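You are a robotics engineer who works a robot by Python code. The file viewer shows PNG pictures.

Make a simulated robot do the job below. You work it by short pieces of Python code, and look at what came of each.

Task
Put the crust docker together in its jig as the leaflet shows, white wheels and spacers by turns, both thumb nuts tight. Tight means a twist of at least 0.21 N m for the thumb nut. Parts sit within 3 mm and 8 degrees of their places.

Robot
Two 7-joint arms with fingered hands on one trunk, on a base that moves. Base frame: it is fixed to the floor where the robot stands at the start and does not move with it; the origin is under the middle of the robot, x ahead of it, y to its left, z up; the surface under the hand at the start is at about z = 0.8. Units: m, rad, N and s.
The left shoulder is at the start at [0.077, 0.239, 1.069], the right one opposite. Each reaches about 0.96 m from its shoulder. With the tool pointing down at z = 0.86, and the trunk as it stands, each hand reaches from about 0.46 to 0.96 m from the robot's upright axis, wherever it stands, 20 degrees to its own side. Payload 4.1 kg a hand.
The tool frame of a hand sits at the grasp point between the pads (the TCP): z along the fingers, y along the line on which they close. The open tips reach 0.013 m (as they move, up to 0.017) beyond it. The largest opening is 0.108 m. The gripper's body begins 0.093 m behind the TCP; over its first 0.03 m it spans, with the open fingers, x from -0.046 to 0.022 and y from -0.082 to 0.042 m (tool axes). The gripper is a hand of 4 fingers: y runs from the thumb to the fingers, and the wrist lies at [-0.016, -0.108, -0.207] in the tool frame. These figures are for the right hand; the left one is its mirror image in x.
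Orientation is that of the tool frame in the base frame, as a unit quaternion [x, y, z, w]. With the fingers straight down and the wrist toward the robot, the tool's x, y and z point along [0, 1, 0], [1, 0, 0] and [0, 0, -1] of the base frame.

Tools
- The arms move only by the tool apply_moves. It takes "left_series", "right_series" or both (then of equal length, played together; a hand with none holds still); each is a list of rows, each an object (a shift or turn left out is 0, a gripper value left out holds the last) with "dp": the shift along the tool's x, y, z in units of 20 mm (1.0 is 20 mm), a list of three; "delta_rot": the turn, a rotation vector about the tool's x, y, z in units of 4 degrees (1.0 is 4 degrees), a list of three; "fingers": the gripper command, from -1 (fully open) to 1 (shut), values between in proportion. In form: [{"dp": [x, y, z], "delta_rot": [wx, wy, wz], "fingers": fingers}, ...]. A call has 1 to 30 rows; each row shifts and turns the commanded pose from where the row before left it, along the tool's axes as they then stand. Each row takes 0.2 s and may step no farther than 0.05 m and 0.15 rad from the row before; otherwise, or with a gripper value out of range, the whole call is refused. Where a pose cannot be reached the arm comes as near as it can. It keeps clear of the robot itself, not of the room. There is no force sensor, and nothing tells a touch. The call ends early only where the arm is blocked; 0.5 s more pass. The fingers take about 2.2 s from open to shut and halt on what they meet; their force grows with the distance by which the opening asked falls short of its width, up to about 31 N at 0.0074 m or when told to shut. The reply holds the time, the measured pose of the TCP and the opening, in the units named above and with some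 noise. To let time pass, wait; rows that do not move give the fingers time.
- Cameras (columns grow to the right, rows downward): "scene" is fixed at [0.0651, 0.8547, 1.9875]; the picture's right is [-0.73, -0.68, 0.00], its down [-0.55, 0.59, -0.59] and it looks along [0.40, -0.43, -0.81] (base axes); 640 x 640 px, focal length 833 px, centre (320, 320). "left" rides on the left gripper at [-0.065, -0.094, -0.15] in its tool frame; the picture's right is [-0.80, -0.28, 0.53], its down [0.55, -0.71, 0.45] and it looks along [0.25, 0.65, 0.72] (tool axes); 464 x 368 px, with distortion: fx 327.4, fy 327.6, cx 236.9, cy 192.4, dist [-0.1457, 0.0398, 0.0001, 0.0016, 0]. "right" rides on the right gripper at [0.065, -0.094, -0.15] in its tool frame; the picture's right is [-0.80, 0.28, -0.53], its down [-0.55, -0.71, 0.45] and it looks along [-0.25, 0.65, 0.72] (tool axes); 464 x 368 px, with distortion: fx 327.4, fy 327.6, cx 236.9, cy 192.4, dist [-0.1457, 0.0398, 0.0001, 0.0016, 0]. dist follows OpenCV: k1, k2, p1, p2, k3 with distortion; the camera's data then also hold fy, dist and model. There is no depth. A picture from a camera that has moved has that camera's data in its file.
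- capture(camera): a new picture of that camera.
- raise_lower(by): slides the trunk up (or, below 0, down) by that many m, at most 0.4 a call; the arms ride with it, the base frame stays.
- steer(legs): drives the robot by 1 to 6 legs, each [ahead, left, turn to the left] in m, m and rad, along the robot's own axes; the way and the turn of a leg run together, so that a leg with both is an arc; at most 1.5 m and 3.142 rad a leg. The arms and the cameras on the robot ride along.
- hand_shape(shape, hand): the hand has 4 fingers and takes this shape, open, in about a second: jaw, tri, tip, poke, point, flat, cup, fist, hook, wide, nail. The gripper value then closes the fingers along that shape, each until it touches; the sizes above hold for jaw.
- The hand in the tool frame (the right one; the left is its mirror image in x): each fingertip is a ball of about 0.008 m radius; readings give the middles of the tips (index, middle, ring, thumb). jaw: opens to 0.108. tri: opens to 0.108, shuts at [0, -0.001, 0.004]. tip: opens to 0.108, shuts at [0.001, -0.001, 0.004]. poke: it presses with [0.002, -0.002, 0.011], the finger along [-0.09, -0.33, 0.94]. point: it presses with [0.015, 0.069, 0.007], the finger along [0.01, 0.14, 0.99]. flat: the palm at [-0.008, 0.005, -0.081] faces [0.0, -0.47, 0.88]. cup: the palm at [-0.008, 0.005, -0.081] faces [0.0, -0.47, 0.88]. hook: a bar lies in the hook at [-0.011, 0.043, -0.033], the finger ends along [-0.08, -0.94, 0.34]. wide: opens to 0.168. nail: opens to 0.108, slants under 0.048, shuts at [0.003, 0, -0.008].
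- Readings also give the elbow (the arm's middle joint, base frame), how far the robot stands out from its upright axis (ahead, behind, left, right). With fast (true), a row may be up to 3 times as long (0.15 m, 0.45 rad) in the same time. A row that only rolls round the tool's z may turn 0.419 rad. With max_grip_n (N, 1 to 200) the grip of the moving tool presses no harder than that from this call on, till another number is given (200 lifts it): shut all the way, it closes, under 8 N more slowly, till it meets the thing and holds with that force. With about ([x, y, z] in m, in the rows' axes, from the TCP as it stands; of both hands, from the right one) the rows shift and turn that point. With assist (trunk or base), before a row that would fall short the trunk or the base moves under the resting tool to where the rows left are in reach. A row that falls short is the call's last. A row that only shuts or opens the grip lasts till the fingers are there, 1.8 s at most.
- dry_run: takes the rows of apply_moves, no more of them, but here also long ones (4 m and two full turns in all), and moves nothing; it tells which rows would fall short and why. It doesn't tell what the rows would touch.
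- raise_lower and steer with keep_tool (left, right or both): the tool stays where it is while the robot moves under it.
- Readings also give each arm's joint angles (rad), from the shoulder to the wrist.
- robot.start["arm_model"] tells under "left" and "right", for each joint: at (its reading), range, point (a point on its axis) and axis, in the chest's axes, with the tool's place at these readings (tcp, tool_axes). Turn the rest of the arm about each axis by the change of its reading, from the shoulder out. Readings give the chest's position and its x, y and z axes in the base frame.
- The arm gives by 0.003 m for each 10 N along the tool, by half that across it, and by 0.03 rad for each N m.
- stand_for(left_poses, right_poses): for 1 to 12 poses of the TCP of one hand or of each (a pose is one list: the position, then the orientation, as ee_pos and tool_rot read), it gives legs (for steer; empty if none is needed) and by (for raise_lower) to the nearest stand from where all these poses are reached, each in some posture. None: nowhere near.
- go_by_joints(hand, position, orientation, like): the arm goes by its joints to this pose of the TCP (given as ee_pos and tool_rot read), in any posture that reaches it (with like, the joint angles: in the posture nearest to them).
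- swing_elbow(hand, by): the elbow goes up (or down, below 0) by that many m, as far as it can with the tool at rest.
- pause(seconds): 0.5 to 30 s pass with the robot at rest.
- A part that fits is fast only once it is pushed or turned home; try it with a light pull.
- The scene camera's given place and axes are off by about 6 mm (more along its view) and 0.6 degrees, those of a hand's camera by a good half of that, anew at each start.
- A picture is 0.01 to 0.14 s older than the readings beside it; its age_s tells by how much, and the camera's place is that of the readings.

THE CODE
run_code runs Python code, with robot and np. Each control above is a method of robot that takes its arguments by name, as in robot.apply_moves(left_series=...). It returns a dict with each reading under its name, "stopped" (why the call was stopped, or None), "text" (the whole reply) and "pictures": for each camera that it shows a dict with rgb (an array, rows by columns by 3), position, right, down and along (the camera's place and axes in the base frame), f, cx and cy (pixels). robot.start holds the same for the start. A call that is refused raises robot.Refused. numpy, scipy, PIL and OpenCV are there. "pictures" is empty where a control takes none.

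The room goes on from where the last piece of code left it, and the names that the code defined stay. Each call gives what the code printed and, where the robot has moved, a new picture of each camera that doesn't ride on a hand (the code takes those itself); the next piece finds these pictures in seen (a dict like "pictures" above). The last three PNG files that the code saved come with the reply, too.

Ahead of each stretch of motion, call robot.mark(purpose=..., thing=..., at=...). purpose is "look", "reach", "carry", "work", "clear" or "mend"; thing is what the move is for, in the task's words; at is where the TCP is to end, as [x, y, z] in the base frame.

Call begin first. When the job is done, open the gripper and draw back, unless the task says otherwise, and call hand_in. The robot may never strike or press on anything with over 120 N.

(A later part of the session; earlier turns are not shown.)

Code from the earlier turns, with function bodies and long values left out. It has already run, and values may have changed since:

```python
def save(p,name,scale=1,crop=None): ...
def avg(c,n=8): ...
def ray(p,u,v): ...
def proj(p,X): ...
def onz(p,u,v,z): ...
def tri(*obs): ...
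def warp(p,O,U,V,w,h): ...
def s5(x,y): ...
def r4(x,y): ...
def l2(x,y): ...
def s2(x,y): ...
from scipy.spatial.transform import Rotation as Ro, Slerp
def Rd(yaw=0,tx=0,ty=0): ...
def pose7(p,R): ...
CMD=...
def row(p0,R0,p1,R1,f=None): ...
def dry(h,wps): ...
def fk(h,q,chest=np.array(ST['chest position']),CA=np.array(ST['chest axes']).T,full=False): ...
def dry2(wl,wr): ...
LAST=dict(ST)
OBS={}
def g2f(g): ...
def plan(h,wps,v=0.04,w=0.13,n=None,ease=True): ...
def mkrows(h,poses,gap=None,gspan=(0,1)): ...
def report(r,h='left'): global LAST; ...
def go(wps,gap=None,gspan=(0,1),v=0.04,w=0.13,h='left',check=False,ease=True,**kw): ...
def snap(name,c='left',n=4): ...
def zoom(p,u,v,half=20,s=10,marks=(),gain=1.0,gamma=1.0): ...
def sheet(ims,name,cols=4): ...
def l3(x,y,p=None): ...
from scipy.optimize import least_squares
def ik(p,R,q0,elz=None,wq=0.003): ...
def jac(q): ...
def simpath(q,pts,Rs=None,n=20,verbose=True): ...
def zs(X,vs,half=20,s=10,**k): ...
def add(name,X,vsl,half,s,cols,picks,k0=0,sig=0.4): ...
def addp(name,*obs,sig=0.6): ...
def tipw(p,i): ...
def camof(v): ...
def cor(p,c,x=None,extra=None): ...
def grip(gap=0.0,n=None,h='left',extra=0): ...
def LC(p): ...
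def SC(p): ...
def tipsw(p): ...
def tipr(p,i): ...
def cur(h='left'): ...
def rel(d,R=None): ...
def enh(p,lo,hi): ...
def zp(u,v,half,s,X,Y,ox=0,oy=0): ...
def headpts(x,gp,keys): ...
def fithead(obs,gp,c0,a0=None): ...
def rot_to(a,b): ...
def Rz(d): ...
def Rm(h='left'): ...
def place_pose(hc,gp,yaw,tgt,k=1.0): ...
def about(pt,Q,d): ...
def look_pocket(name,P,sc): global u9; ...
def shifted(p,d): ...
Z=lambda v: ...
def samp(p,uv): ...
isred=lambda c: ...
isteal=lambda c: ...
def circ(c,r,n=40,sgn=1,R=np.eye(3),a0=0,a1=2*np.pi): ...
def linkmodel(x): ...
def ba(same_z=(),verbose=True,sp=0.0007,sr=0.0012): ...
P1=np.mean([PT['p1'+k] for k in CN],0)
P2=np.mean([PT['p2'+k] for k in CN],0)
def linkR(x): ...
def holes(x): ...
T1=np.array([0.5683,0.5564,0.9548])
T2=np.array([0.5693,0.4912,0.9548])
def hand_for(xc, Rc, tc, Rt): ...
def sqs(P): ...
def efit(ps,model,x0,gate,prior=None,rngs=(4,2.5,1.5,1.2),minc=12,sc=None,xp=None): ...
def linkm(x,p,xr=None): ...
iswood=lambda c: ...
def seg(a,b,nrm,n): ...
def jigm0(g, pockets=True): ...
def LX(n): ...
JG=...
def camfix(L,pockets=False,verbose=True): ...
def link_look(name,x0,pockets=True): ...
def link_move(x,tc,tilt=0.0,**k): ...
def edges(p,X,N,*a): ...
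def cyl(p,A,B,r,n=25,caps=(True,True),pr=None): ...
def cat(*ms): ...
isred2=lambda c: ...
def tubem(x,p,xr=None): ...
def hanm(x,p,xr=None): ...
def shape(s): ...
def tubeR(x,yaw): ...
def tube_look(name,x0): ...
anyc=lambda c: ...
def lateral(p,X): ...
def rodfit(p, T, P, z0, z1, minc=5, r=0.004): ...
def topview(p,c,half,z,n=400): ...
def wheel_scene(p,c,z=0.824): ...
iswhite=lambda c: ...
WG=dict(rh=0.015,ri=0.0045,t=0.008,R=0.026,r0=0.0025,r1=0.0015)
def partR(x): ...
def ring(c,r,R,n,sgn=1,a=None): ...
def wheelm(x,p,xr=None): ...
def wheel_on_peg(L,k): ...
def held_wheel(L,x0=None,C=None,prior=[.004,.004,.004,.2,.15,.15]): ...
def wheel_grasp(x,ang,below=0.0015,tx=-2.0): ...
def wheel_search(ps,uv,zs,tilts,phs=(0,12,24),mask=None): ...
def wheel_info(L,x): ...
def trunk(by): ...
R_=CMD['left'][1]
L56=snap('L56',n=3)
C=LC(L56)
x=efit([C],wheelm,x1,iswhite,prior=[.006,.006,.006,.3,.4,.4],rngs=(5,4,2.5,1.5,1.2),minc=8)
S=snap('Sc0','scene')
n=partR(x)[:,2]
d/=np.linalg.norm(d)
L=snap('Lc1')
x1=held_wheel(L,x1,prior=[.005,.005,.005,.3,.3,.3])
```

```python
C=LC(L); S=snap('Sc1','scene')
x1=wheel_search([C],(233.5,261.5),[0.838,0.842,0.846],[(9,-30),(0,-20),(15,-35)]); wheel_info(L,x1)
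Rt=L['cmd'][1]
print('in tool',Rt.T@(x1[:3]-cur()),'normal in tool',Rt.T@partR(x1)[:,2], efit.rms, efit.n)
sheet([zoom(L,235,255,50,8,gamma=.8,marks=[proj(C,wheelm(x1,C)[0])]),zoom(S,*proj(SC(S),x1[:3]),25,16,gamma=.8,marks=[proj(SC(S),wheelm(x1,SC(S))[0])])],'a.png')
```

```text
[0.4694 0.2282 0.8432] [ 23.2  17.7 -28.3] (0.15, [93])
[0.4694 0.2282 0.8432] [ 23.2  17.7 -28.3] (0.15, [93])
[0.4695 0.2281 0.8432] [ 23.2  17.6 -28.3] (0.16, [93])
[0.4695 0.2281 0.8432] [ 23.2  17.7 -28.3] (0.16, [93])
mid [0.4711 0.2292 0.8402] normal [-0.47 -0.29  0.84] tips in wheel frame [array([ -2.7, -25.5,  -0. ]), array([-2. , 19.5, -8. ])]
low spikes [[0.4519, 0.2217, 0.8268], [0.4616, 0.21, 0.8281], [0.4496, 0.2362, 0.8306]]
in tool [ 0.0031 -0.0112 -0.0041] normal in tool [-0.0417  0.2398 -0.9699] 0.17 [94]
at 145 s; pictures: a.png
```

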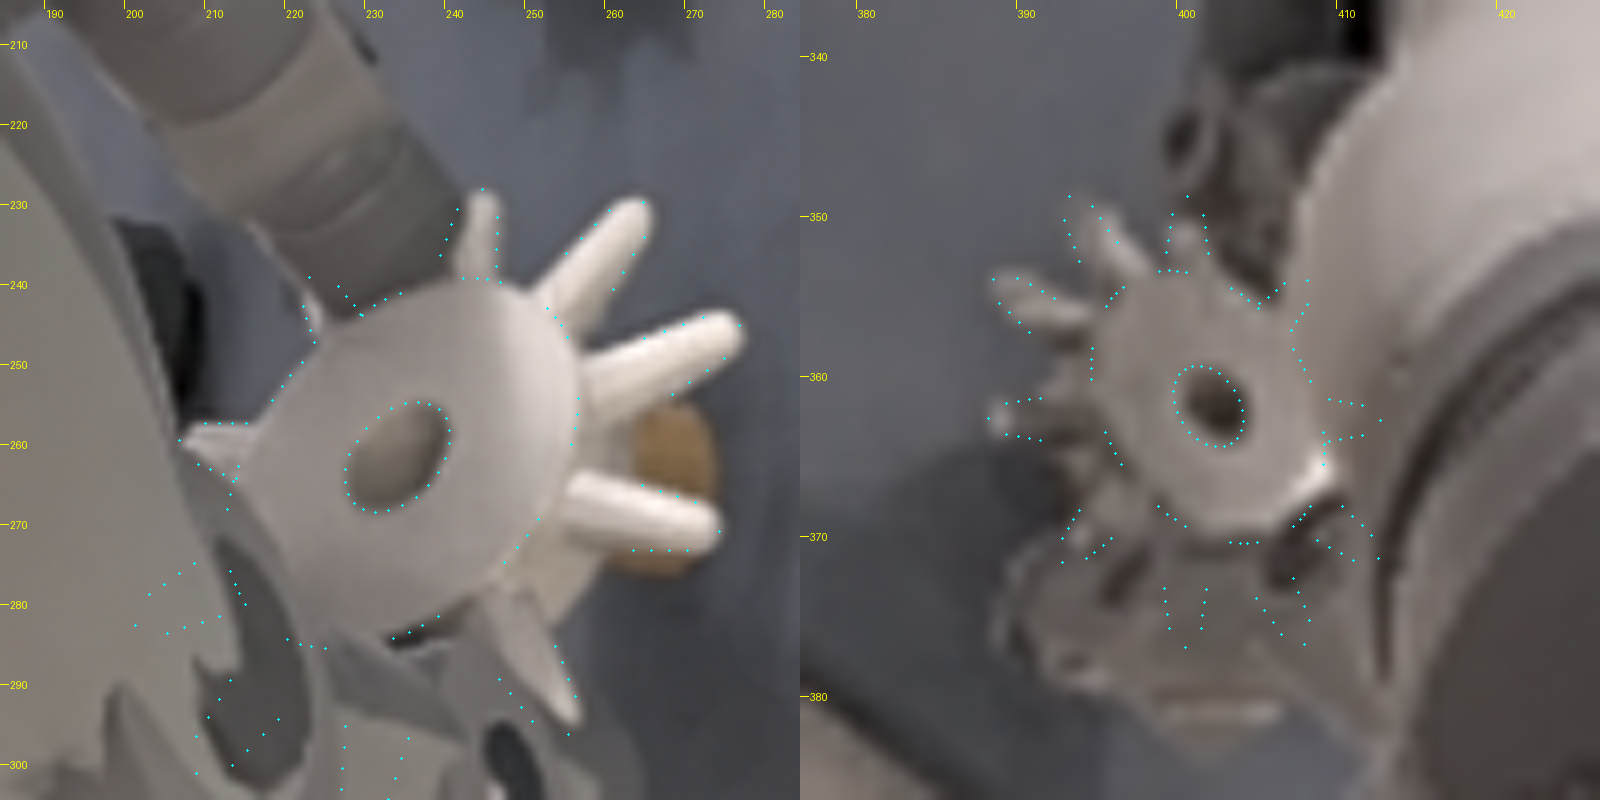

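```python
def yaw_of(R): return np.degrees(np.arctan2(R[1,1],R[0,1]))
def blend(Ra,Rb,s): return Slerp([0,1],Ro.from_matrix(np.array([Ra,Rb])))(s).as_matrix()
def wheel_target(xw,phase,yaw_want,z):
    best=None
    for k in range(10):
        p,R=hand_for(xw[:3],partR(xw),np.r_[T1[:2],z],Rz(phase+36*k)); e=abs((yaw_of(R)-yaw_want+180)%360-180)
        if best is None or e<best[0]: best=(e,p,R,phase+36*k)
    return best[1:]
pt,Rt,ph=wheel_target(x1,18.9,40,T1[2]+0.0074+0.012); print(pt,yaw_of(Rt),Rt[:,2],ph)
p0,R0=CMD['left']
wps=[(p0+[0,0.004,0.04],blend(R0,Rt,0.06)),(np.array([0.50,0.36,0.975]),blend(R0,Rt,0.5)),(pt+[-0.022,-0.035,0.025],blend(R0,Rt,0.92)),(pt,Rt)]
poses=plan('left',wps,0.03,0.11); print(len(poses))
d=robot.dry_run(left_series=mkrows('left',poses)); print(d['text'])
print(LAST['left_joints'] if 'left_joints' in LAST else LAST.keys())
```

```text
[0.5793 0.5617 0.973 ] 41.22227108224271 [ 0.2085  0.1256 -0.9699] 126.9
19
every row is in reach
left fingertips at the last pose, as now bent (base frame): [[0.589, 0.569, 0.97], [0.557, 0.558, 1.028], [0.541, 0.569, 1.035], [0.553, 0.543, 0.962]]
dict_keys(['stopped', 'text', 'clock', 'left_ee_pos', 'left_tool_rot', 'left_finger_gap', 'left_shape', 'left_fingertips', 'left_joint angles', 'left_elbow', 'right_ee_pos', 'right_tool_rot', 'right_finger_gap', 'right_shape', 'right_fingertips', 'right_joint angles', 'right_elbow', "left joints allow a turn about the tool's z of", 'trunk travel left (down, up)', 'robot x, y, heading', 'stands out', 'chest position', 'chest axes', 'pictures'])
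at 145 s; pictures: scene
```

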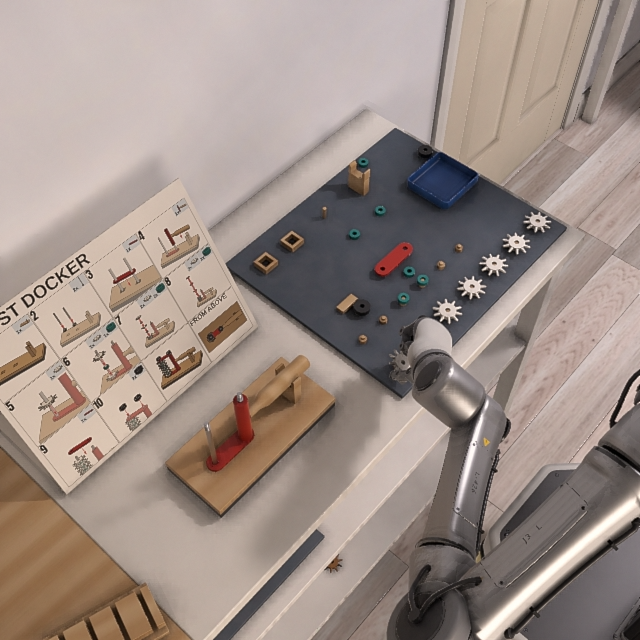

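```python
def carry_x(xw,pose0,pose1):
    # predicted wheel state after the hand went from pose0 to pose1
    Q=pose1[1]@pose0[1].T; c=pose1[0]+Q@(xw[:3]-pose0[0]); R=Q@partR(xw); n=R[:,2]
    ax=np.cross([0,0,1.],n); s=np.linalg.norm(ax); rv=ax/s*np.arctan2(s,n[2]) if s>1e-9 else np.zeros(3)
    Z=Ro.from_rotvec(rv).as_matrix().T@R
    return np.r_[c,np.arctan2(Z[1,0],Z[0,0]),rv[:2]]
pose0=(cur(),CMD['left'][1].copy())
go(wps,v=0.03,w=0.11)
x2=carry_x(x1,pose0,(cur(),CMD['left'][1]))
L=snap('Lc2'); S=snap('Sc2','scene'); C=LC(L); D=SC(S)
print('pred',x2[:3],np.degrees(x2[3:]))
x2=held_wheel(L,x2,prior=[.005,.005,.005,.3,.3,.3]); wheel_info(L,x2)
sheet([zoom(L,245,265,60,7,gamma=.8,marks=[proj(C,wheelm(x2,C)[0]),proj(C,cyl(C,P1,T1,0.004)[0])]),zoom(S,*proj(D,T1)+[0,5],35,12,gamma=.8,marks=[proj(D,wheelm(x2,D)[0]),proj(D,cyl(D,P1,T1,0.004)[0])])],'a.png')
save(L,'b.png',2)
```

```text
t 149.3 left pos [0.5776 0.5615 0.9736] err mm [-1.7 -0.2  0.6] rot err deg [-0.23 -0.14  0.25] gap 0.0215 stopped None
pred [0.5666 0.5562 0.9748] [126.9   0.    0. ]
held [0.5679 0.5548 0.9776] [127.3  -1.6   3.9] 0.31 [106] in tool mm [  1.1 -10.4  -6.7]
mid [0.5677 0.5547 0.9739] normal [0.07 0.03 1.  ] tips in wheel frame [array([ -1.1, -25.6,  -1. ]), array([ -0.2,  17.8, -12.7])]
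low spikes [[0.5908, 0.5629, 0.9721], [0.5816, 0.5749, 0.9724], [0.5912, 0.5477, 0.9725]]
at 149 s; pictures: scene, a.png, b.png
```

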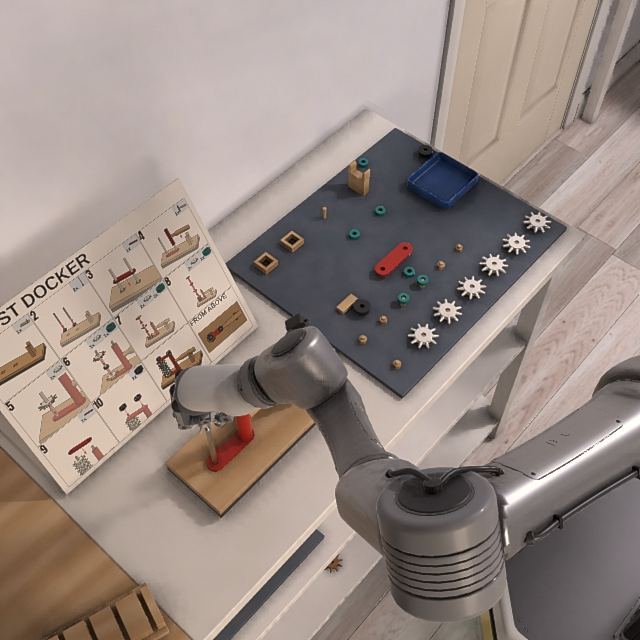

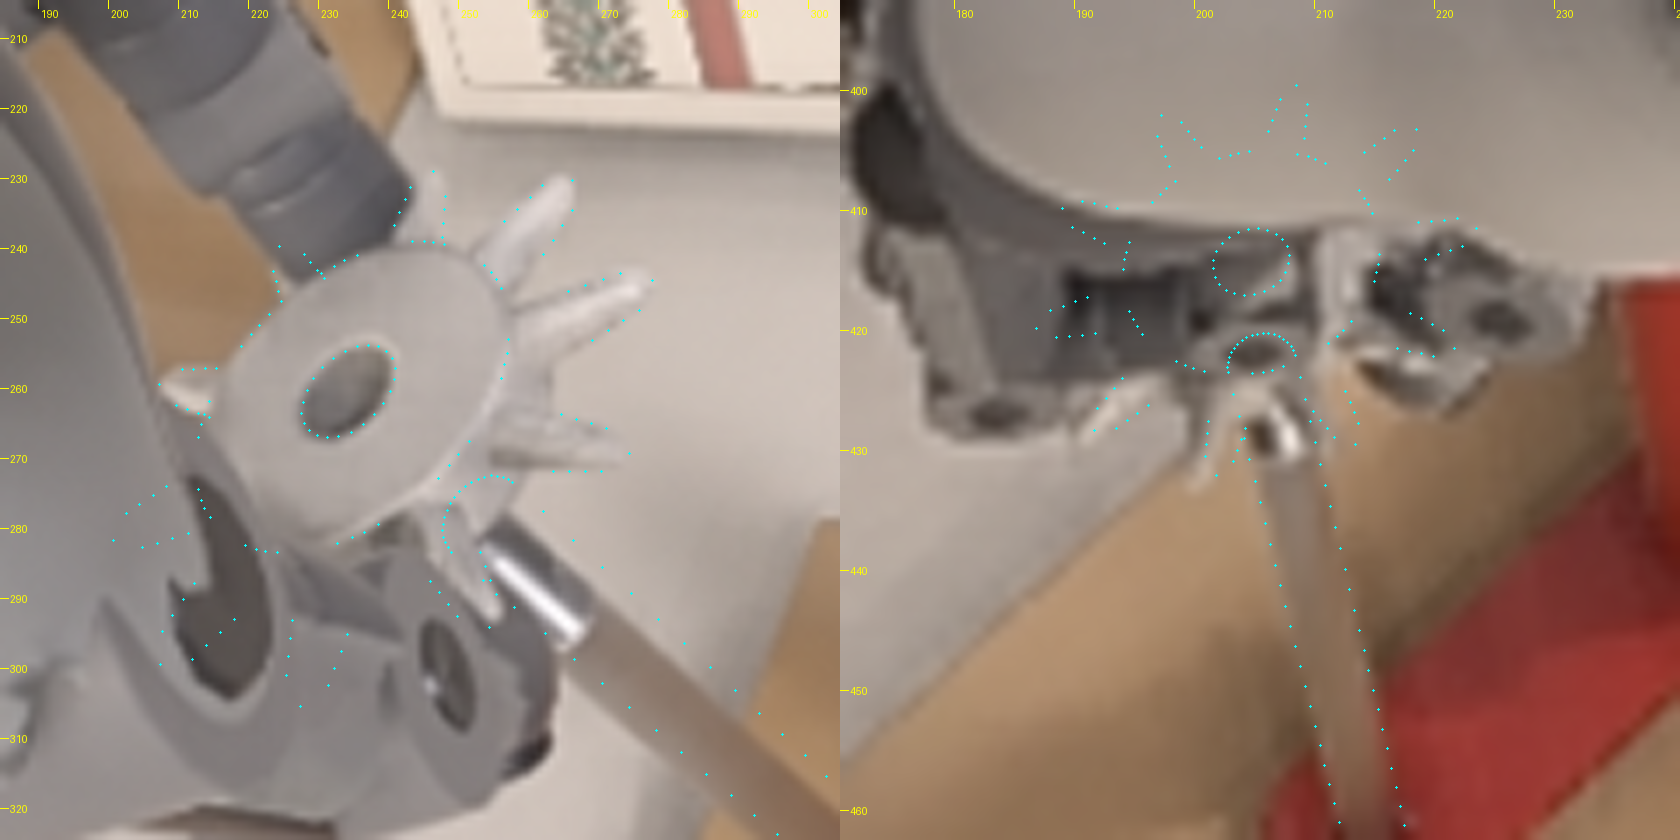

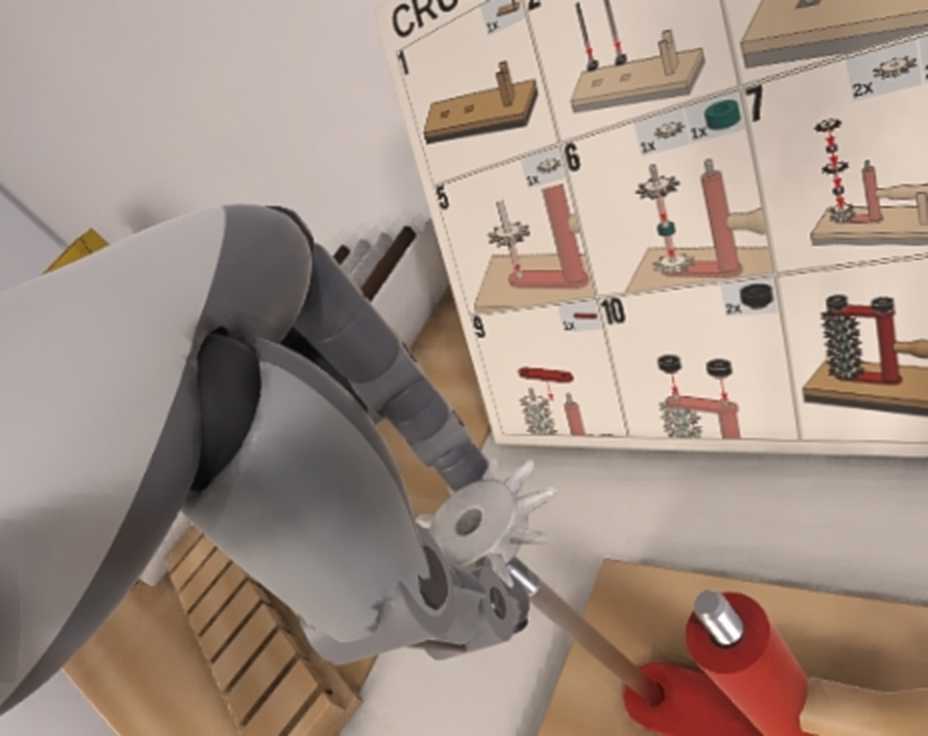

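```python
print(L['position'],LC(L)['position'],L['rd']['left_ee_pos'])
sheet([zoom(S,*proj(D,T1)+[0,5],22,20,gamma=.7)],'a.png')
```

```text
[0.5197 0.4338 1.1012] [0.5143 0.4255 1.1025] [0.5776, 0.5615, 0.9736]
at 149 s; pictures: a.png
```

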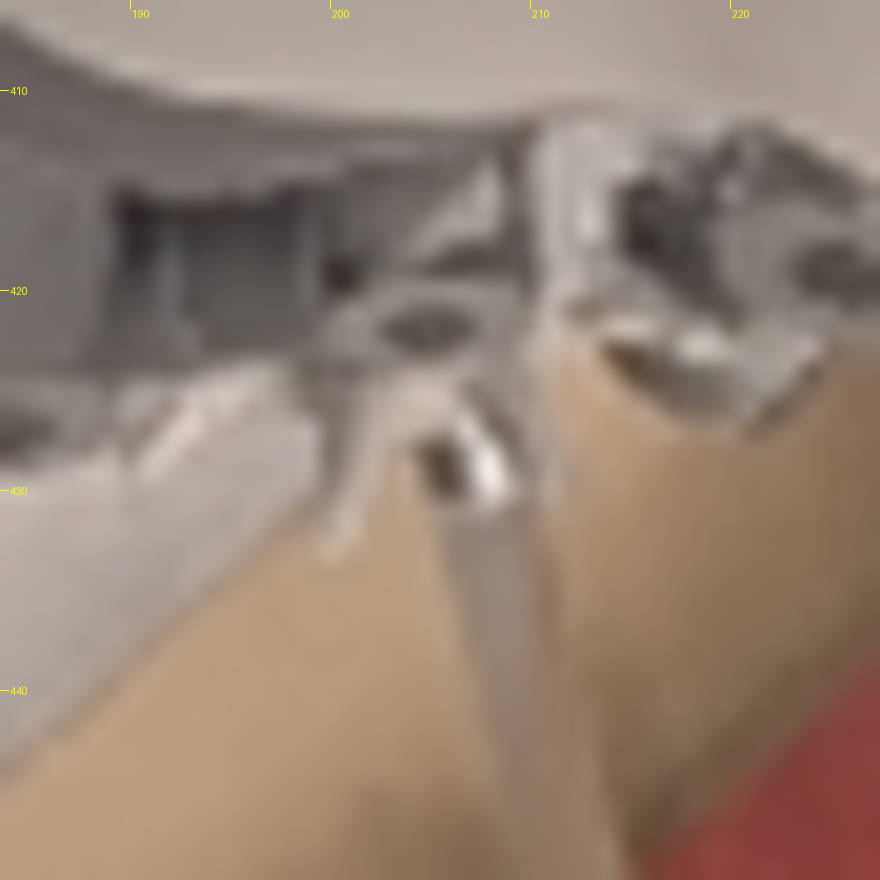

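```python
def jfit(terms,x0,prior,rngs=(4,2.5,1.5,1.2),extra=None,xp=None):
    x=np.array(x0,float); xp=x.copy() if xp is None else np.array(xp,float); prior=np.array(prior,float)
    for rng in rngs:
        E=[]
        for camf,mod,gate,minc,sig in terms:
            p=camf(x); edges.inner=True; ee=edges(p,*mod(x,p),gate,rng,minc)
            E.append((np.array([e[0] for e in ee],int),np.array([e[1] for e in ee]).reshape(-1,2),np.array([e[2] for e in ee]).reshape(-1,2)))
        def res(x):
            r=[]
            for (camf,mod,gate,minc,sig),(i,uv,nn) in zip(terms,E):
                if len(i): p=camf(x); r.append(((proj(p,mod(x,p)[0][i])-uv)*nn).sum(1)/sig)
                else: r.append(np.zeros(0))
            return r
        def f(x):
            r=np.concatenate(res(x)); k=1.5 if rng<3 else 4
            r=np.sign(r)*k*np.sqrt(np.log1p((r/k)**2))
            return np.concatenate([r,(x-xp)/prior*2]+([extra(x)] if extra else []))
        s=least_squares(f,x,x_scale=np.minimum(prior,0.02)); x=s.x
    jfit.E=E; jfit.n=[len(e[0]) for e in E]; jfit.rms=[round(float(np.median(np.abs(r))*t[4]),2) if len(r) else None for r,t in zip(res(x),terms)]
    jfit.cov=np.linalg.inv(s.jac.T@s.jac)*4
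    return x
def msub(m,keep): return tuple(a[keep] for a in m)
def jig3():
    X,N=jigm0(JG,False); return X,N,np.cross(N,[0,0,1.])
TUBE_TOP=0.9355
def align_fit(L,S,partm,gate,xw,pprior,zlo=0.85,ztop=0.948,scene_keep=None,show=True,minc=8):
    n=len(xw); D=SC(S)
    def camf(x):
        C=LC(L); q=dict(C); Q=Ro.from_rotvec(x[n+3:n+6]).as_matrix(); t=np.array(L['rd']['left_ee_pos'])
        q['position']=t+Q@(C['position']-t)+x[n:n+3]
        for k in('right','down','along'): q[k]=Q@C[k]
        return q
    tip=lambda x:T1+[x[n+6],x[n+7],0]
    at=lambda x,z:P1+(tip(x)-P1)*(z-P1[2])/(T1[2]-P1[2])
    rod=lambda x,p:cyl(p,at(x,zlo),at(x,ztop),0.004,n=30,caps=(False,False))
    t2=lambda x:T2+[x[n+8],x[n+9],0]
    at2=lambda x,z:P2+(t2(x)-P2)*(z-P2[2])/(T2[2]-P2[2])
    tube=lambda x,p:cyl(p,at2(x,0.895),at2(x,TUBE_TOP),0.011,n=14,caps=(False,True))
    rod2=lambda x,p:cyl(p,at2(x,TUBE_TOP+0.002),t2(x),0.004,n=8,caps=(False,True))
    J=jig3(); sc=lambda x:D
    terms=[(camf,lambda x,p:partm(x[:n],p),gate,minc,0.3),(camf,rod,anyc,6,0.3),(camf,tube,isred,10,0.4),(camf,rod2,anyc,10,0.4),(camf,lambda x,p:J,iswood,10,0.4),(sc,rod,anyc,4,0.3),(sc,tube,isred,10,0.4)]
    if scene_keep is not None:
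        keep=scene_keep(proj(D,partm(xw,D)[0])); terms.append((sc,lambda x,p:msub(partm(x[:n],p),keep),gate,minc,0.3))
    c=(L['cmd'][0]-np.array(L['rd']['left_ee_pos']))/2
    x0=np.r_[xw,c,0,0,0,0,0,0,0]; x0[:3]+=c
    x=jfit(terms,x0,list(pprior)+[.001]*3+[.004]*3+[.001]*4)
    C=camf(x); g=np.zeros((2,len(x))); g[0,0]=g[1,1]=1; g[0,n+6]=g[1,n+7]=-1
    print('part',x[:3],np.degrees(x[3:n]).round(1),'cam mm',(x[n:n+3]*1e3).round(1),np.degrees(x[n+3:n+6]).round(2),'bolts',(x[n+6:]*1e3).round(1),jfit.n,jfit.rms)
    print('  part-tip mm',((x[:3]-tip(x))*1e3).round(1),'sd',(np.sqrt(np.diag(g@jfit.cov@g.T))*1e3).round(2))
    if show:
        mk=lambda p,idx:[proj(p,terms[i][1](x,p)[0]) for i in idx]
        sheet([zoom(L,*(proj(C,x[:3])+[25,25]),65,6,gamma=.8,marks=mk(C,[0,1,2,3,4])),zoom(S,*proj(D,T1)+[5,10],32,12,gamma=.8,marks=mk(D,[0,5,6]))],'a.png')
    return x[:n],tip(x),x[n:n+3]
print(P1,P2)
xa,tp,dc=align_fit(L,S,wheelm,iswhite,x2,[.004,.004,.004,.2,.15,.15],ztop=0.938)
xb,tp,dc=align_fit(L,S,wheelm,iswhite,x2,[.004,.004,.004,.2,.15,.15],ztop=0.938,scene_keep=lambda uv:uv[:,1]>425)
```

```text
[0.5682 0.5564 0.8254] [0.5694 0.4911 0.8254]
part [0.5693 0.5537 0.9784] [127.4  -2.1   3.6] cam mm [ 1.4 -1.1  0.8] [-0.46 -0.19  0.09] bolts [ 0.2 -0.4 -0.4 -0.6] [109, 59, 21, 36, 65, 60, 0] [0.3, 0.43, 1.0, 0.22, 0.25, 0.18, None]
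  part-tip mm [ 0.8 -2.3 23.6] sd [0.44 0.96]
part [0.5722 0.5598 0.9725] [128.5   1.    4.5] cam mm [ 1.5 -1.1  1. ] [-0.51 -0.12  0.06] bolts [ 0.3 -0.5 -0.2 -0.5] [108, 59, 21, 36, 65, 60, 0, 17] [0.33, 0.41, 0.98, 0.22, 0.25, 0.18, None, 0.24]
  part-tip mm [ 3.6  3.8 17.7] sd [0.24 0.41]
at 149 s; pictures: a.png
```

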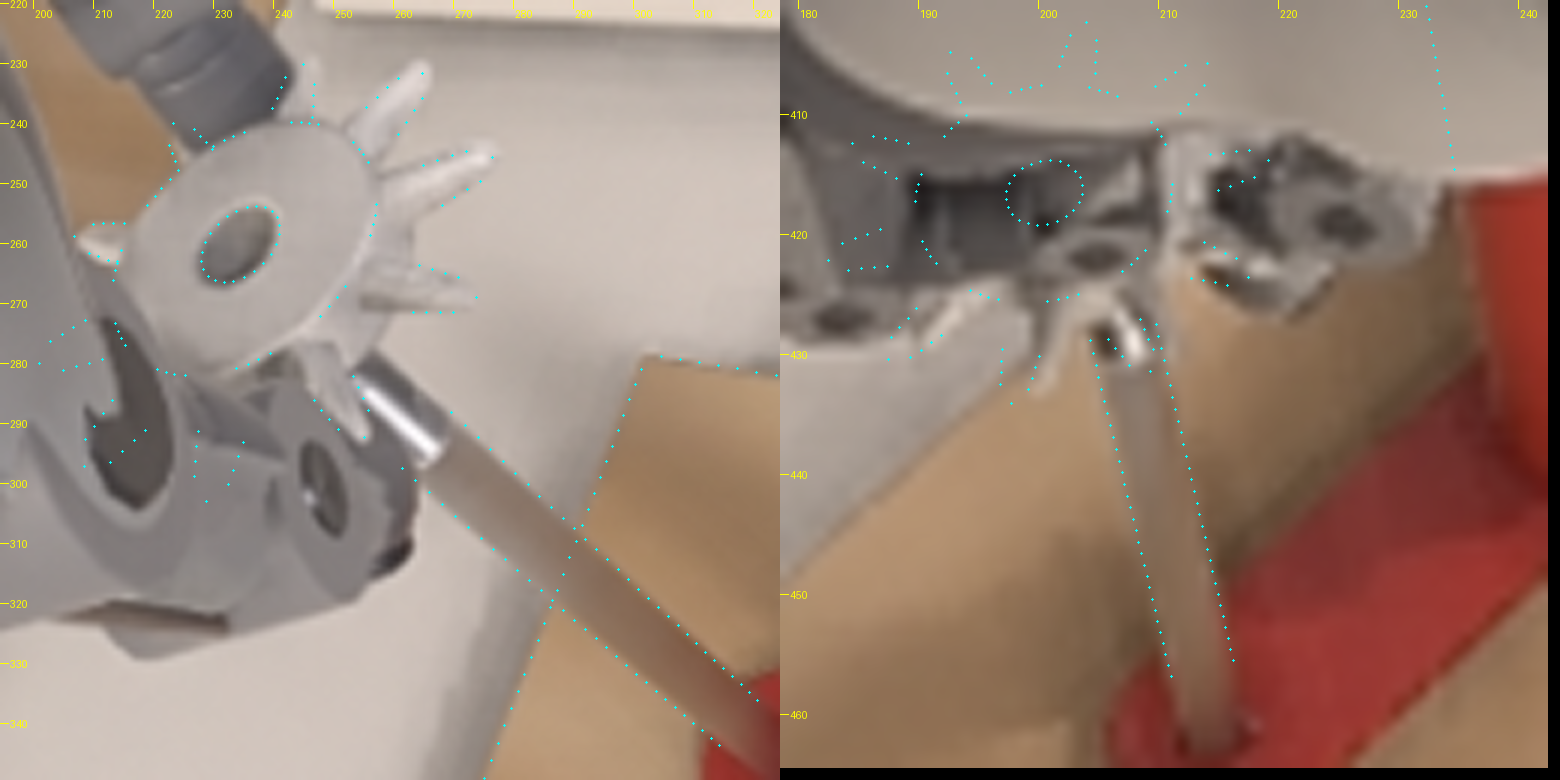

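```python
def spikes(xw,rho=0.0246):
    R=partR(xw); a=np.radians(np.arange(10)*36); return xw[:3]-R[:,2]*WG['t']/2+rho*np.stack([np.cos(a),np.sin(a),0*a],1)@R.T
uv=proj(D,spikes(xa)); print(uv.round(1))
r=(xa[:3]-LC(L)['position']); r/=np.linalg.norm(r); print(r)
for dd in(0,0.002,0.004):
    xx=xa.copy(); xx[:3]+=r*dd; u=proj(D,spikes(xx)); print(dd,u[np.argsort(-u[:,1])[:3]].round(1).tolist(),((xx[:3]-tp)*1e3).round(1))
sheet([zoom(S,200,428,16,25,gamma=.7,marks=list(uv)),zoom(S,200,428,16,25,gamma=1.5,gain=1.3)],'a.png')
```

```text
[[202.  429.9]
 [212.9 427.4]
 [220.7 419.9]
 [222.5 410.4]
 [217.7 402.5]
 [208.2 399.2]
 [197.6 401.6]
 [189.8 408.9]
 [187.8 418.3]
 [192.4 426.4]]
[ 0.2945  0.6866 -0.6647]
0 [[202.0, 429.9], [212.9, 427.4], [192.4, 426.4]] [ 0.7 -2.2 23.6]
0.002 [[201.1, 430.7], [212.0, 428.2], [191.5, 427.2]] [ 1.3 -0.8 22.2]
0.004 [[200.2, 431.6], [211.0, 429.1], [190.6, 428.1]] [ 1.8  0.5 20.9]
at 149 s; pictures: a.png
```

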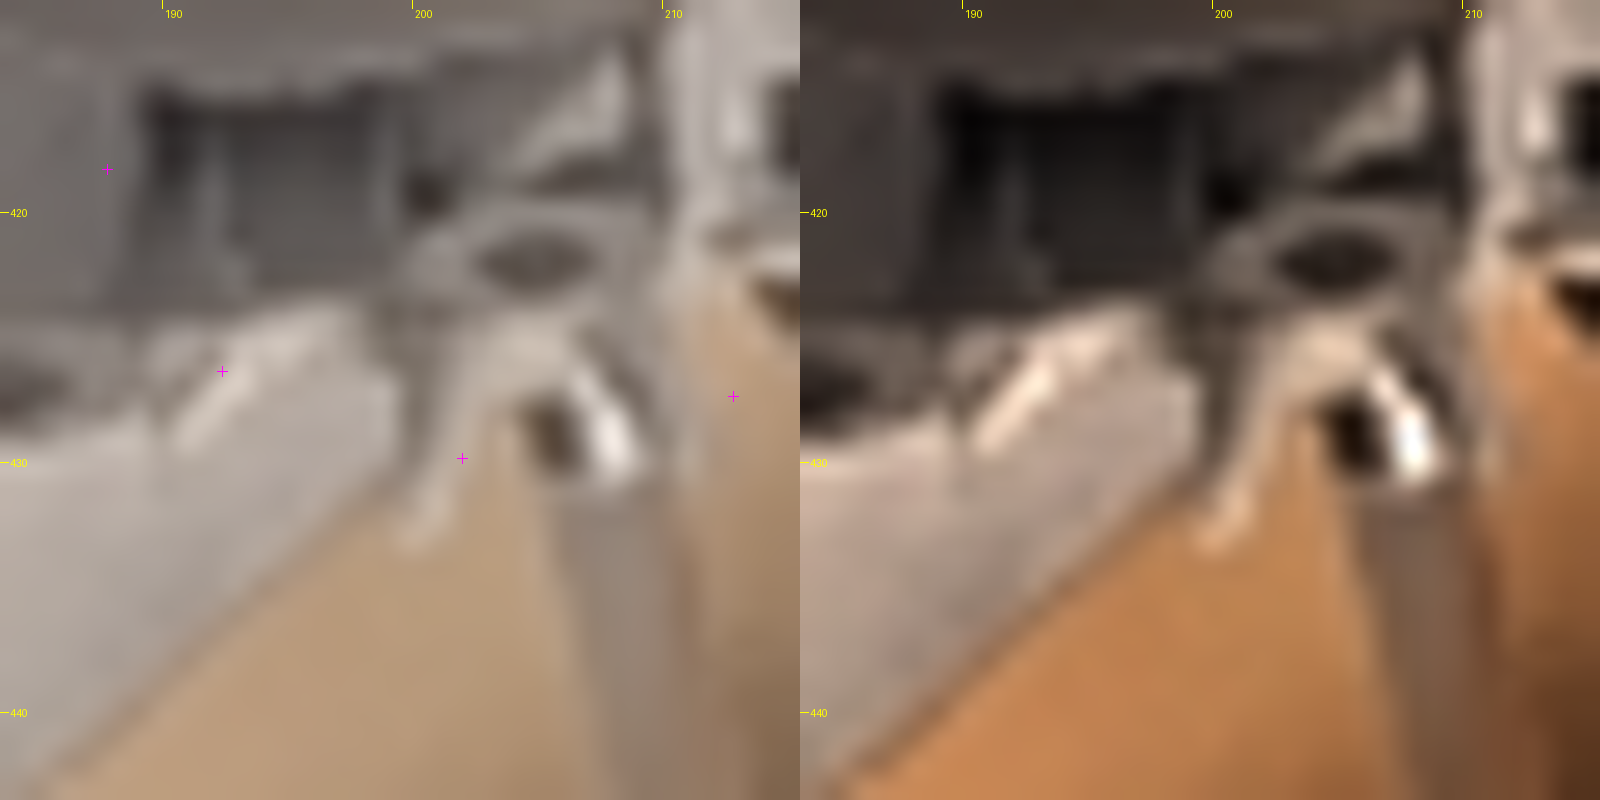

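```python
for i in range(4):
    r=robot.capture(camera='left'); p=r['pictures']['left']; print(p['position'],p['along'],r.get('left_ee_pos'),r.get('left_tool_rot'),r.get('clock'))
print(LAST['left_ee_pos'],LAST['left_tool_rot'])
for nm in['Lc0','Lc1','Lc2']:
    o=OBS[nm]; R=Ro.from_quat(o['rd']['left_tool_rot']).as_matrix(); print(nm,R.T@(np.array(o['position'])-o['rd']['left_ee_pos']),R.T@np.array(o['along']), R.T@(LC(o)['position']-o['rd']['left_ee_pos']))
def intool(o,X): return Ro.from_quat(o['rd']['left_tool_rot']).as_matrix().T@(np.array(X)-o['rd']['left_ee_pos'])
print(intool(OBS['Lc1'],x1[:3]),intool(OBS['Lc2'],x2[:3]),proj(LC(OBS['Lc1']),x1[:3]),proj(LC(L),x2[:3]))
```

```text
[0.5197 0.4338 1.1012] [ 0.4578  0.6958 -0.5536] None None None
[0.5197 0.4338 1.1012] [ 0.4578  0.6958 -0.5536] None None None
[0.5197 0.4338 1.1012] [ 0.4578  0.6958 -0.5536] None None None
[0.5197 0.4338 1.1012] [ 0.4578  0.6958 -0.5536] None None None
[0.5776, 0.5615, 0.9736] [0.41, 0.904, 0.1, 0.071]
Lc0 [-0.066  -0.0925 -0.151 ] [0.2481 0.6492 0.7189] [-0.0688 -0.1015 -0.1543]
Lc1 [-0.0634 -0.0951 -0.1499] [0.2514 0.6504 0.7168] [-0.0661 -0.1041 -0.1533]
Lc2 [-0.0645 -0.0938 -0.1516] [0.2518 0.6485 0.7185] [-0.0673 -0.1028 -0.155 ]
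[ 0.0031 -0.0112 -0.0041] [ 0.0011 -0.0104 -0.0067] [234.1824 261.6293] [234.3111 260.4132]
at 149 s; pictures: none, as the robot has not moved
```

```python
def align_fit(L,S,partm,gate,xw,pprior,zlo=0.85,ztop=0.938,pts=None,ptf=None,scene_keep=None,show=True,minc=8,sgate=None,xp=None,psig=0.3):
    n=len(xw); D=SC(S)
    def camf(x):
        C=LC(L); q=dict(C); Q=Ro.from_rotvec(x[n+3:n+6]).as_matrix(); t=np.array(L['rd']['left_ee_pos'])
        q['position']=t+Q@(C['position']-t)+x[n:n+3]
        for k in('right','down','along'): q[k]=Q@C[k]
        return q
    tip=lambda x:T1+[x[n+6],x[n+7],0]
    at=lambda x,z:P1+(tip(x)-P1)*(z-P1[2])/(T1[2]-P1[2])
    rod=lambda x,p:cyl(p,at(x,zlo),at(x,ztop),0.004,n=30,caps=(False,False))
    t2=lambda x:T2+[x[n+8],x[n+9],0]
    at2=lambda x,z:P2+(t2(x)-P2)*(z-P2[2])/(T2[2]-P2[2])
    tube=lambda x,p:cyl(p,at2(x,0.895),at2(x,TUBE_TOP),0.011,n=14,caps=(False,True))
    rod2=lambda x,p:cyl(p,at2(x,TUBE_TOP+0.002),t2(x),0.004,n=8,caps=(False,True))
    J=jig3(); sc=lambda x:D
    terms=[(camf,lambda x,p:partm(x[:n],p),gate,minc,psig),(camf,rod,anyc,6,0.3),(camf,tube,isred,10,0.8),(camf,rod2,anyc,10,0.4),(camf,lambda x,p:J,iswood,10,0.4),(sc,rod,anyc,4,0.3)]
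    if scene_keep is not None:
        keep=scene_keep(proj(D,partm(xw,D)[0])); terms.append((sc,lambda x,p:msub(partm(x[:n],p),keep),sgate or gate,minc,0.3))
    ex=None
    if pts is not None:
        u0=proj(D,ptf(xw)); idx=[int(np.argmin(np.linalg.norm(u0-q,axis=1))) for q in np.array(pts)]
        ex=lambda x:((proj(D,ptf(x[:n])[idx])-np.array(pts))/0.15).ravel()
    x0=np.r_[xw,np.zeros(10)]
    x=jfit(terms,x0,list(pprior)+[.0012]*3+[.004]*3+[.001]*4,extra=ex,xp=None if xp is None else np.r_[xp,np.zeros(10)])
    C=camf(x); g=np.zeros((2,len(x))); g[0,0]=g[1,1]=1; g[0,n+6]=g[1,n+7]=-1
    print('part',x[:3],np.degrees(x[3:n]).round(1),'cam mm',(x[n:n+3]*1e3).round(1),np.degrees(x[n+3:n+6]).round(2),'bolts',(x[n+6:]*1e3).round(1),jfit.n,jfit.rms, '' if ex is None else (ex(x)*.15).round(1))
    print('  part-tip mm',((x[:3]-tip(x))*1e3).round(1),'sd',(np.sqrt(np.diag(g@jfit.cov@g.T))*1e3).round(2),'in tool',(cam2tool(C,x[:3])*1e3).round(1))
    if show:
        mk=lambda p,idx:[proj(p,terms[i][1](x,p)[0]) for i in idx]
        sheet([zoom(L,*(proj(C,x[:3])+[15,15]),55,7,gamma=.8,marks=mk(C,[0,1,2,3,4])),zoom(S,*proj(D,T1)+[0,5],24,16,gamma=.8,marks=mk(D,[0,5]))],'a.png')
    align_fit.C=C
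    return x[:n],tip(x)
# rigid place of the (calibrated) hand camera in the tool frame
def _camtool():
    rt=np.array([-0.80,-0.28,0.53]); 
    Ms=[];ps=[]
    for o in OBS.values():
        if o.get('cam')=='left' and 'rd' in o:
            R=Ro.from_quat(o['rd']['left_tool_rot']).as_matrix(); C=LC(o); ps.append(R.T@(C['position']-o['rd']['left_ee_pos'])); Ms.append(R.T@np.array([C['right'],C['down'],C['along']]).T)
    ps=np.array(ps); ok=np.linalg.norm(ps-np.median(ps,0),axis=1)<0.005
    print(len(ps),ok.sum(),ps[ok].std(0))
    return ps[ok].mean(0),Ro.from_matrix(np.array(Ms)[ok]).mean().as_matrix()
CT_p,CT_M=_camtool(); print(CT_p)
def camM(C): return np.array([C['right'],C['down'],C['along']]).T
def cam2tool(C,X): return CT_p+CT_M@(camM(C).T@(np.array(X)-C['position']))
def tool_of(C):
    R=camM(C)@CT_M.T; return C['position']-R@CT_p,R
xx=xa.copy(); xx[:3]+=r*0.005 if isinstance(r,np.ndarray) else np.array([0.2945,0.6866,-0.6647])*0.005
xb,tp=align_fit(L,S,wheelm,iswhite,xx,[.004,.004,.004,.2,.15,.15],pts=[(190.4,428.9),(200.0,432.4),(210.5,430.0)],ptf=spikes)
print('Lc1 in tool',cam2tool(LC(OBS['Lc1']),x1[:3]))
print(tool_of(align_fit.C)[0]-CMD['left'][0])
```

```text
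60 60 [0.0008 0.0008 0.0007]
[-0.0681 -0.1029 -0.1539]
part [0.5703 0.5575 0.9747] [127.9  -0.3   3.8] cam mm [ 0.6 -1.2  1.1] [-0.45 -0.38  0.13] bolts [-0.3 -0.  -0.8 -0.6] [105, 58, 19, 36, 61, 60] [0.32, 0.33, 0.71, 0.17, 0.31, 0.18] [-0.2 -0.  -0.1 -0.1  0.2 -0.1]
  part-tip mm [ 2.3  1.2 19.9] sd [0.22 0.32] in tool [ 1.8 -7.5 -0.9]
Lc1 in tool [ 0.0006 -0.0102 -0.0043]
[-0.0023 -0.0006  0.0027]
at 149 s; pictures: a.png
```

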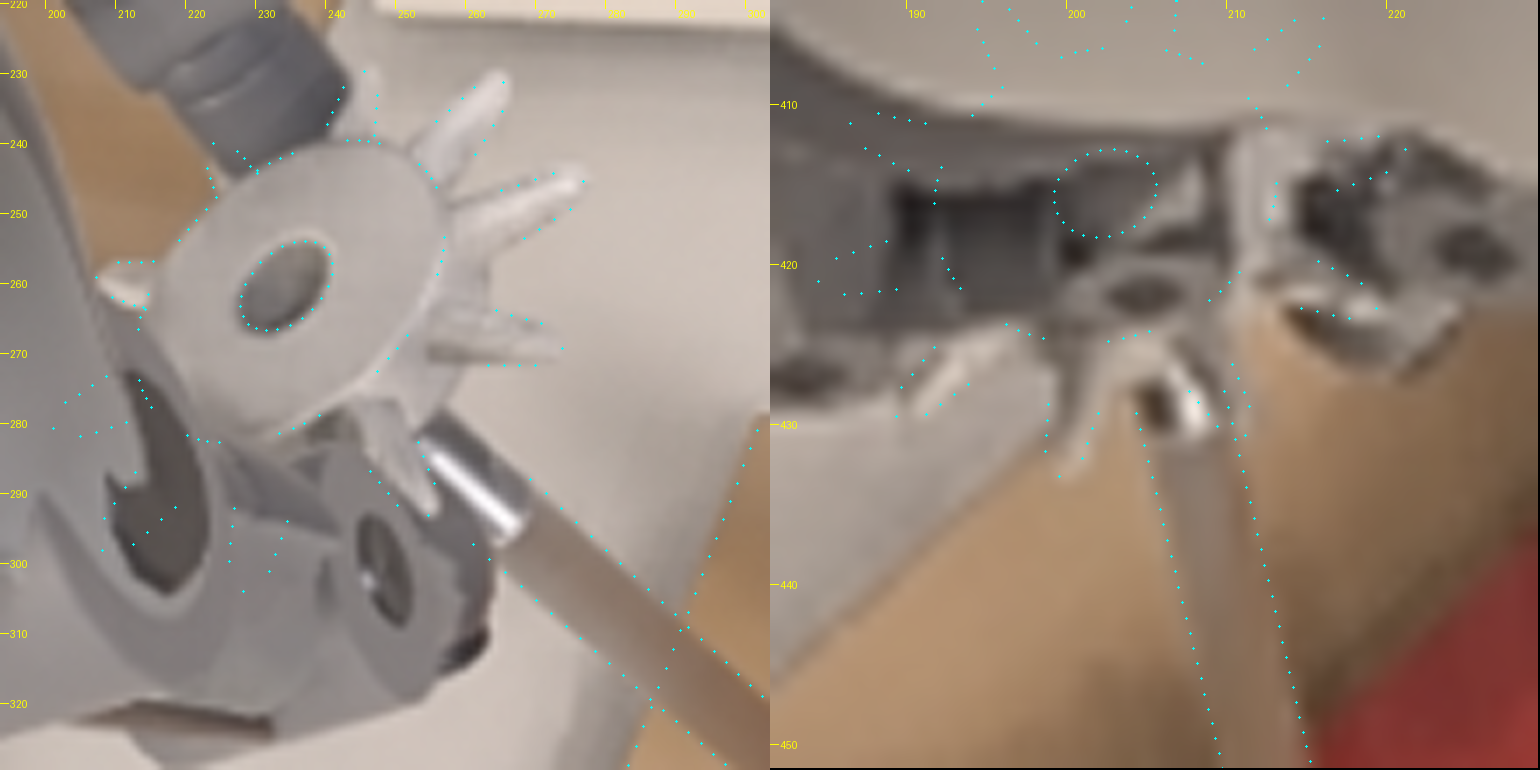

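```python
def part_move(xw,tc,lev=1.0,**k):
    Q=Ro.from_rotvec(-lev*np.r_[xw[-2:],0]).as_matrix(); go([about(xw[:3],Q,np.array(tc)-xw[:3])],**k)
    y=np.array(xw); y[:3]=tc; y[-2:]*=(1-lev); return y
x3=part_move(xb,tp+[0,0,0.0074+0.0025],lev=0.8,v=0.006)
L=snap('Lc3'); S=snap('Sc3','scene'); D=SC(S)
xa,tp=align_fit(L,S,wheelm,iswhite,x3,[.002,.002,.002,.1,.1,.1],ztop=0.93)
uv=proj(D,spikes(x3)); print(uv[np.argsort(-uv[:,1])[:3]].round(1))
sheet([zoom(S,203,432,16,25,gamma=.7,marks=list(uv)),zoom(S,203,432,16,25,gamma=1.5,gain=1.3)],'b.png')
```

```text
t 150.2 left pos [0.5746 0.5607 0.9646] err mm [-2.5  0.1  1.1] rot err deg [-0.06 -0.02  0.33] gap 0.0215 stopped None
part [0.5677 0.5551 0.9663] [127.6  -0.8   0.8] cam mm [-0.1 -1.2  1. ] [-0.42 -0.05  0.18] bolts [ 0.2 -0.3 -0.4 -0.2] [104, 56, 25, 29, 57, 60] [0.26, 0.38, 1.01, 0.18, 0.36, 0.22] 
  part-tip mm [-0.8 -1.  11.5] sd [0.48 0.97] in tool [ 0.9 -8.9 -3.1]
[[202.4 436.4]
 [213.3 434.1]
 [192.8 432.7]]
at 150 s; pictures: scene, a.png, b.png
```

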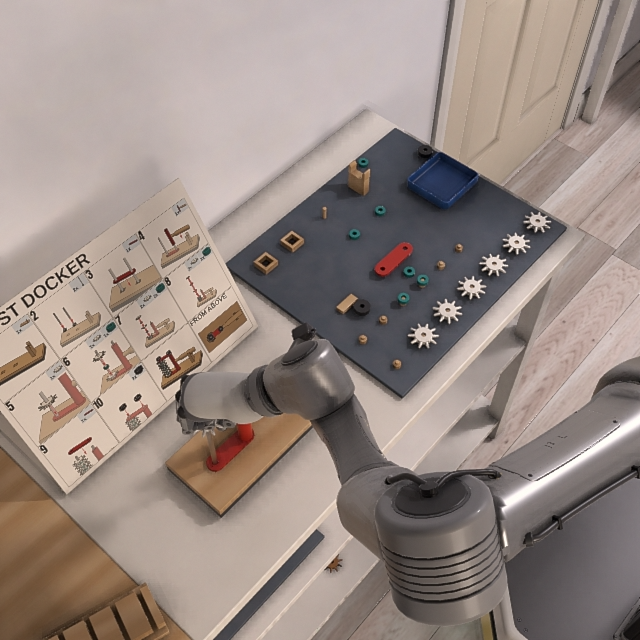

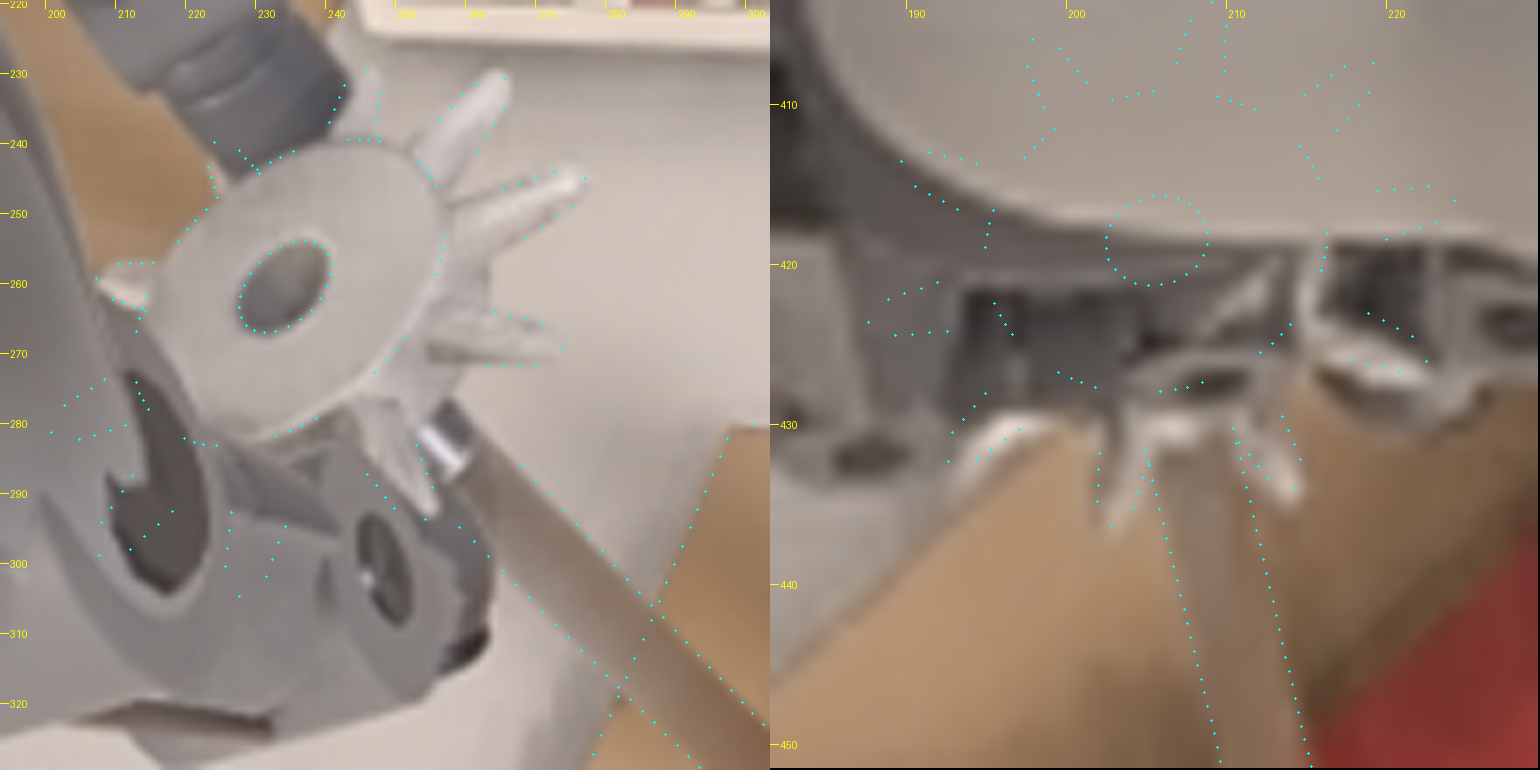

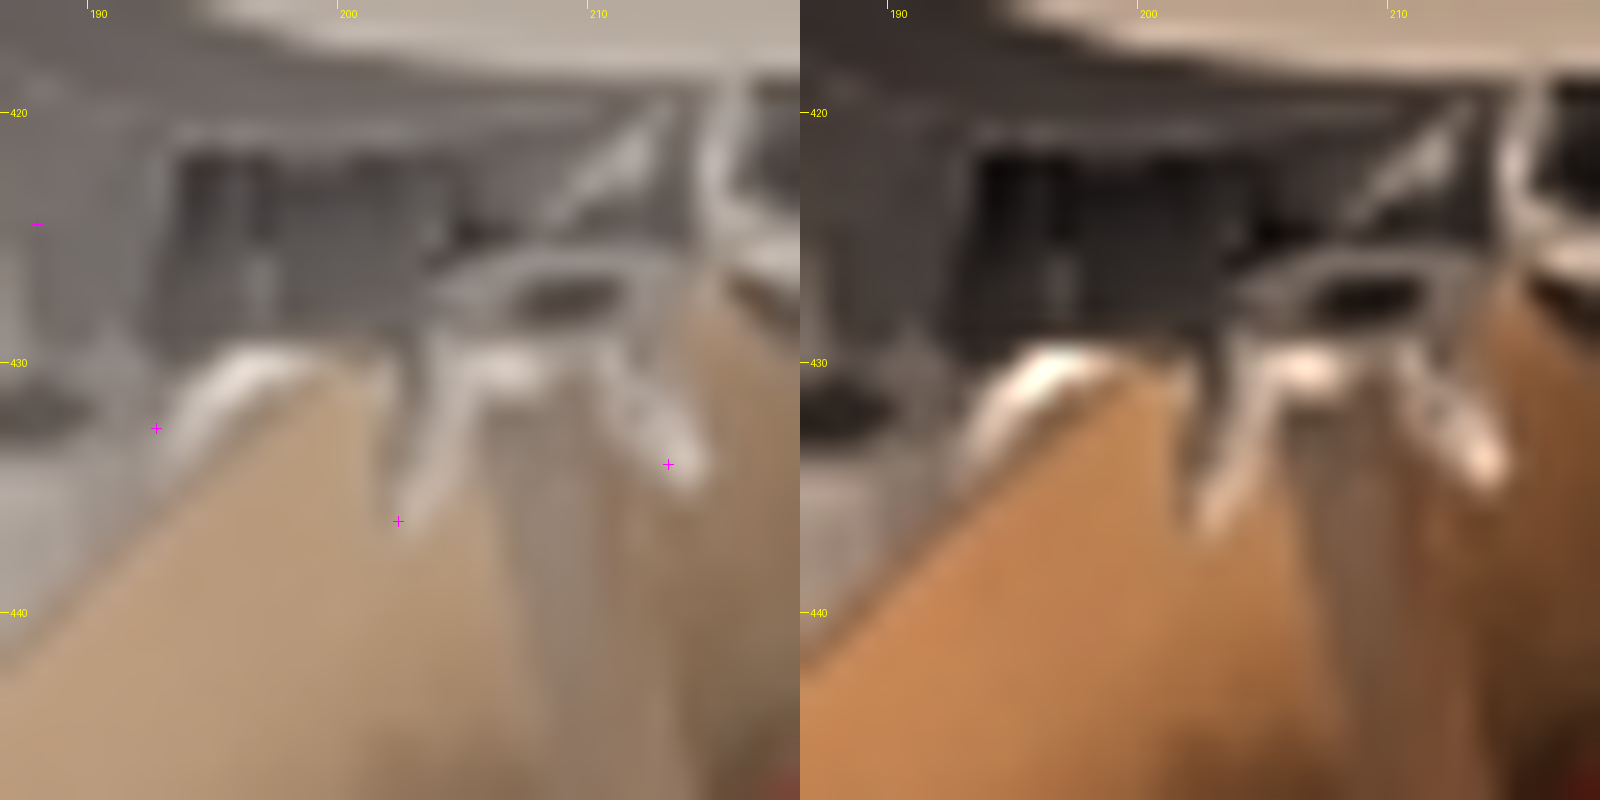

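```python
xb,tp=align_fit(L,S,wheelm,iswhite,x3,[.002,.002,.002,.1,.1,.1],ztop=0.93,pts=[(193.1,433.0),(202.8,436.3),(213.7,434.2)],ptf=spikes,show=False)
d=tp-xb[:3]; d[2]=0; print(d); assert np.linalg.norm(d)<0.002
go([rel(d+[0,0,-0.001]),rel(d+[0,0,-0.016])],v=0.004)
L=snap('Lc4'); S=snap('Sc4','scene'); D=SC(S)
x4=xb.copy(); x4[:3]+=d+[0,0,-0.016]
xa,tp=align_fit(L,S,wheelm,iswhite,x4,[.002,.002,.002,.1,.1,.1],ztop=0.92)
```

```text
part [0.5675 0.5562 0.9651] [127.8  -0.6   0.7] cam mm [-0.6 -0.9  0.6] [-0.41 -0.25  0.26] bolts [-0.4  0.1 -1.  -0.1] [104, 55, 21, 29, 57, 59] [0.26, 0.38, 0.6, 0.15, 0.42, 0.23] [-0.  -0.3 -0.1  0.1 -0.1 -0.1]
  part-tip mm [-0.4 -0.3 10.3] sd [0.24 0.34] in tool [ 1.3 -8.3 -2.2]
[0.0004 0.0003 0.    ]
t 151.7 left pos [0.5754 0.5603 0.9483] err mm [-2.1 -0.6  0.8] rot err deg [-0.05 -0.03  0.29] gap 0.0215 stopped None
part [0.5683 0.5543 0.9499] [127.5  -0.2   1.3] cam mm [-0.3 -0.3  1.9] [-0.14 -0.16 -0.02] bolts [ 0.2 -0.3  0.3  0.8] [94, 56, 35, 11, 58, 60] [0.36, 0.37, 0.42, 0.61, 0.34, 0.25] 
  part-tip mm [-0.2 -1.8 -4.9] sd [0.49 0.94] in tool [ 0.9 -8.7 -2.9]
at 152 s; pictures: scene, a.png
```

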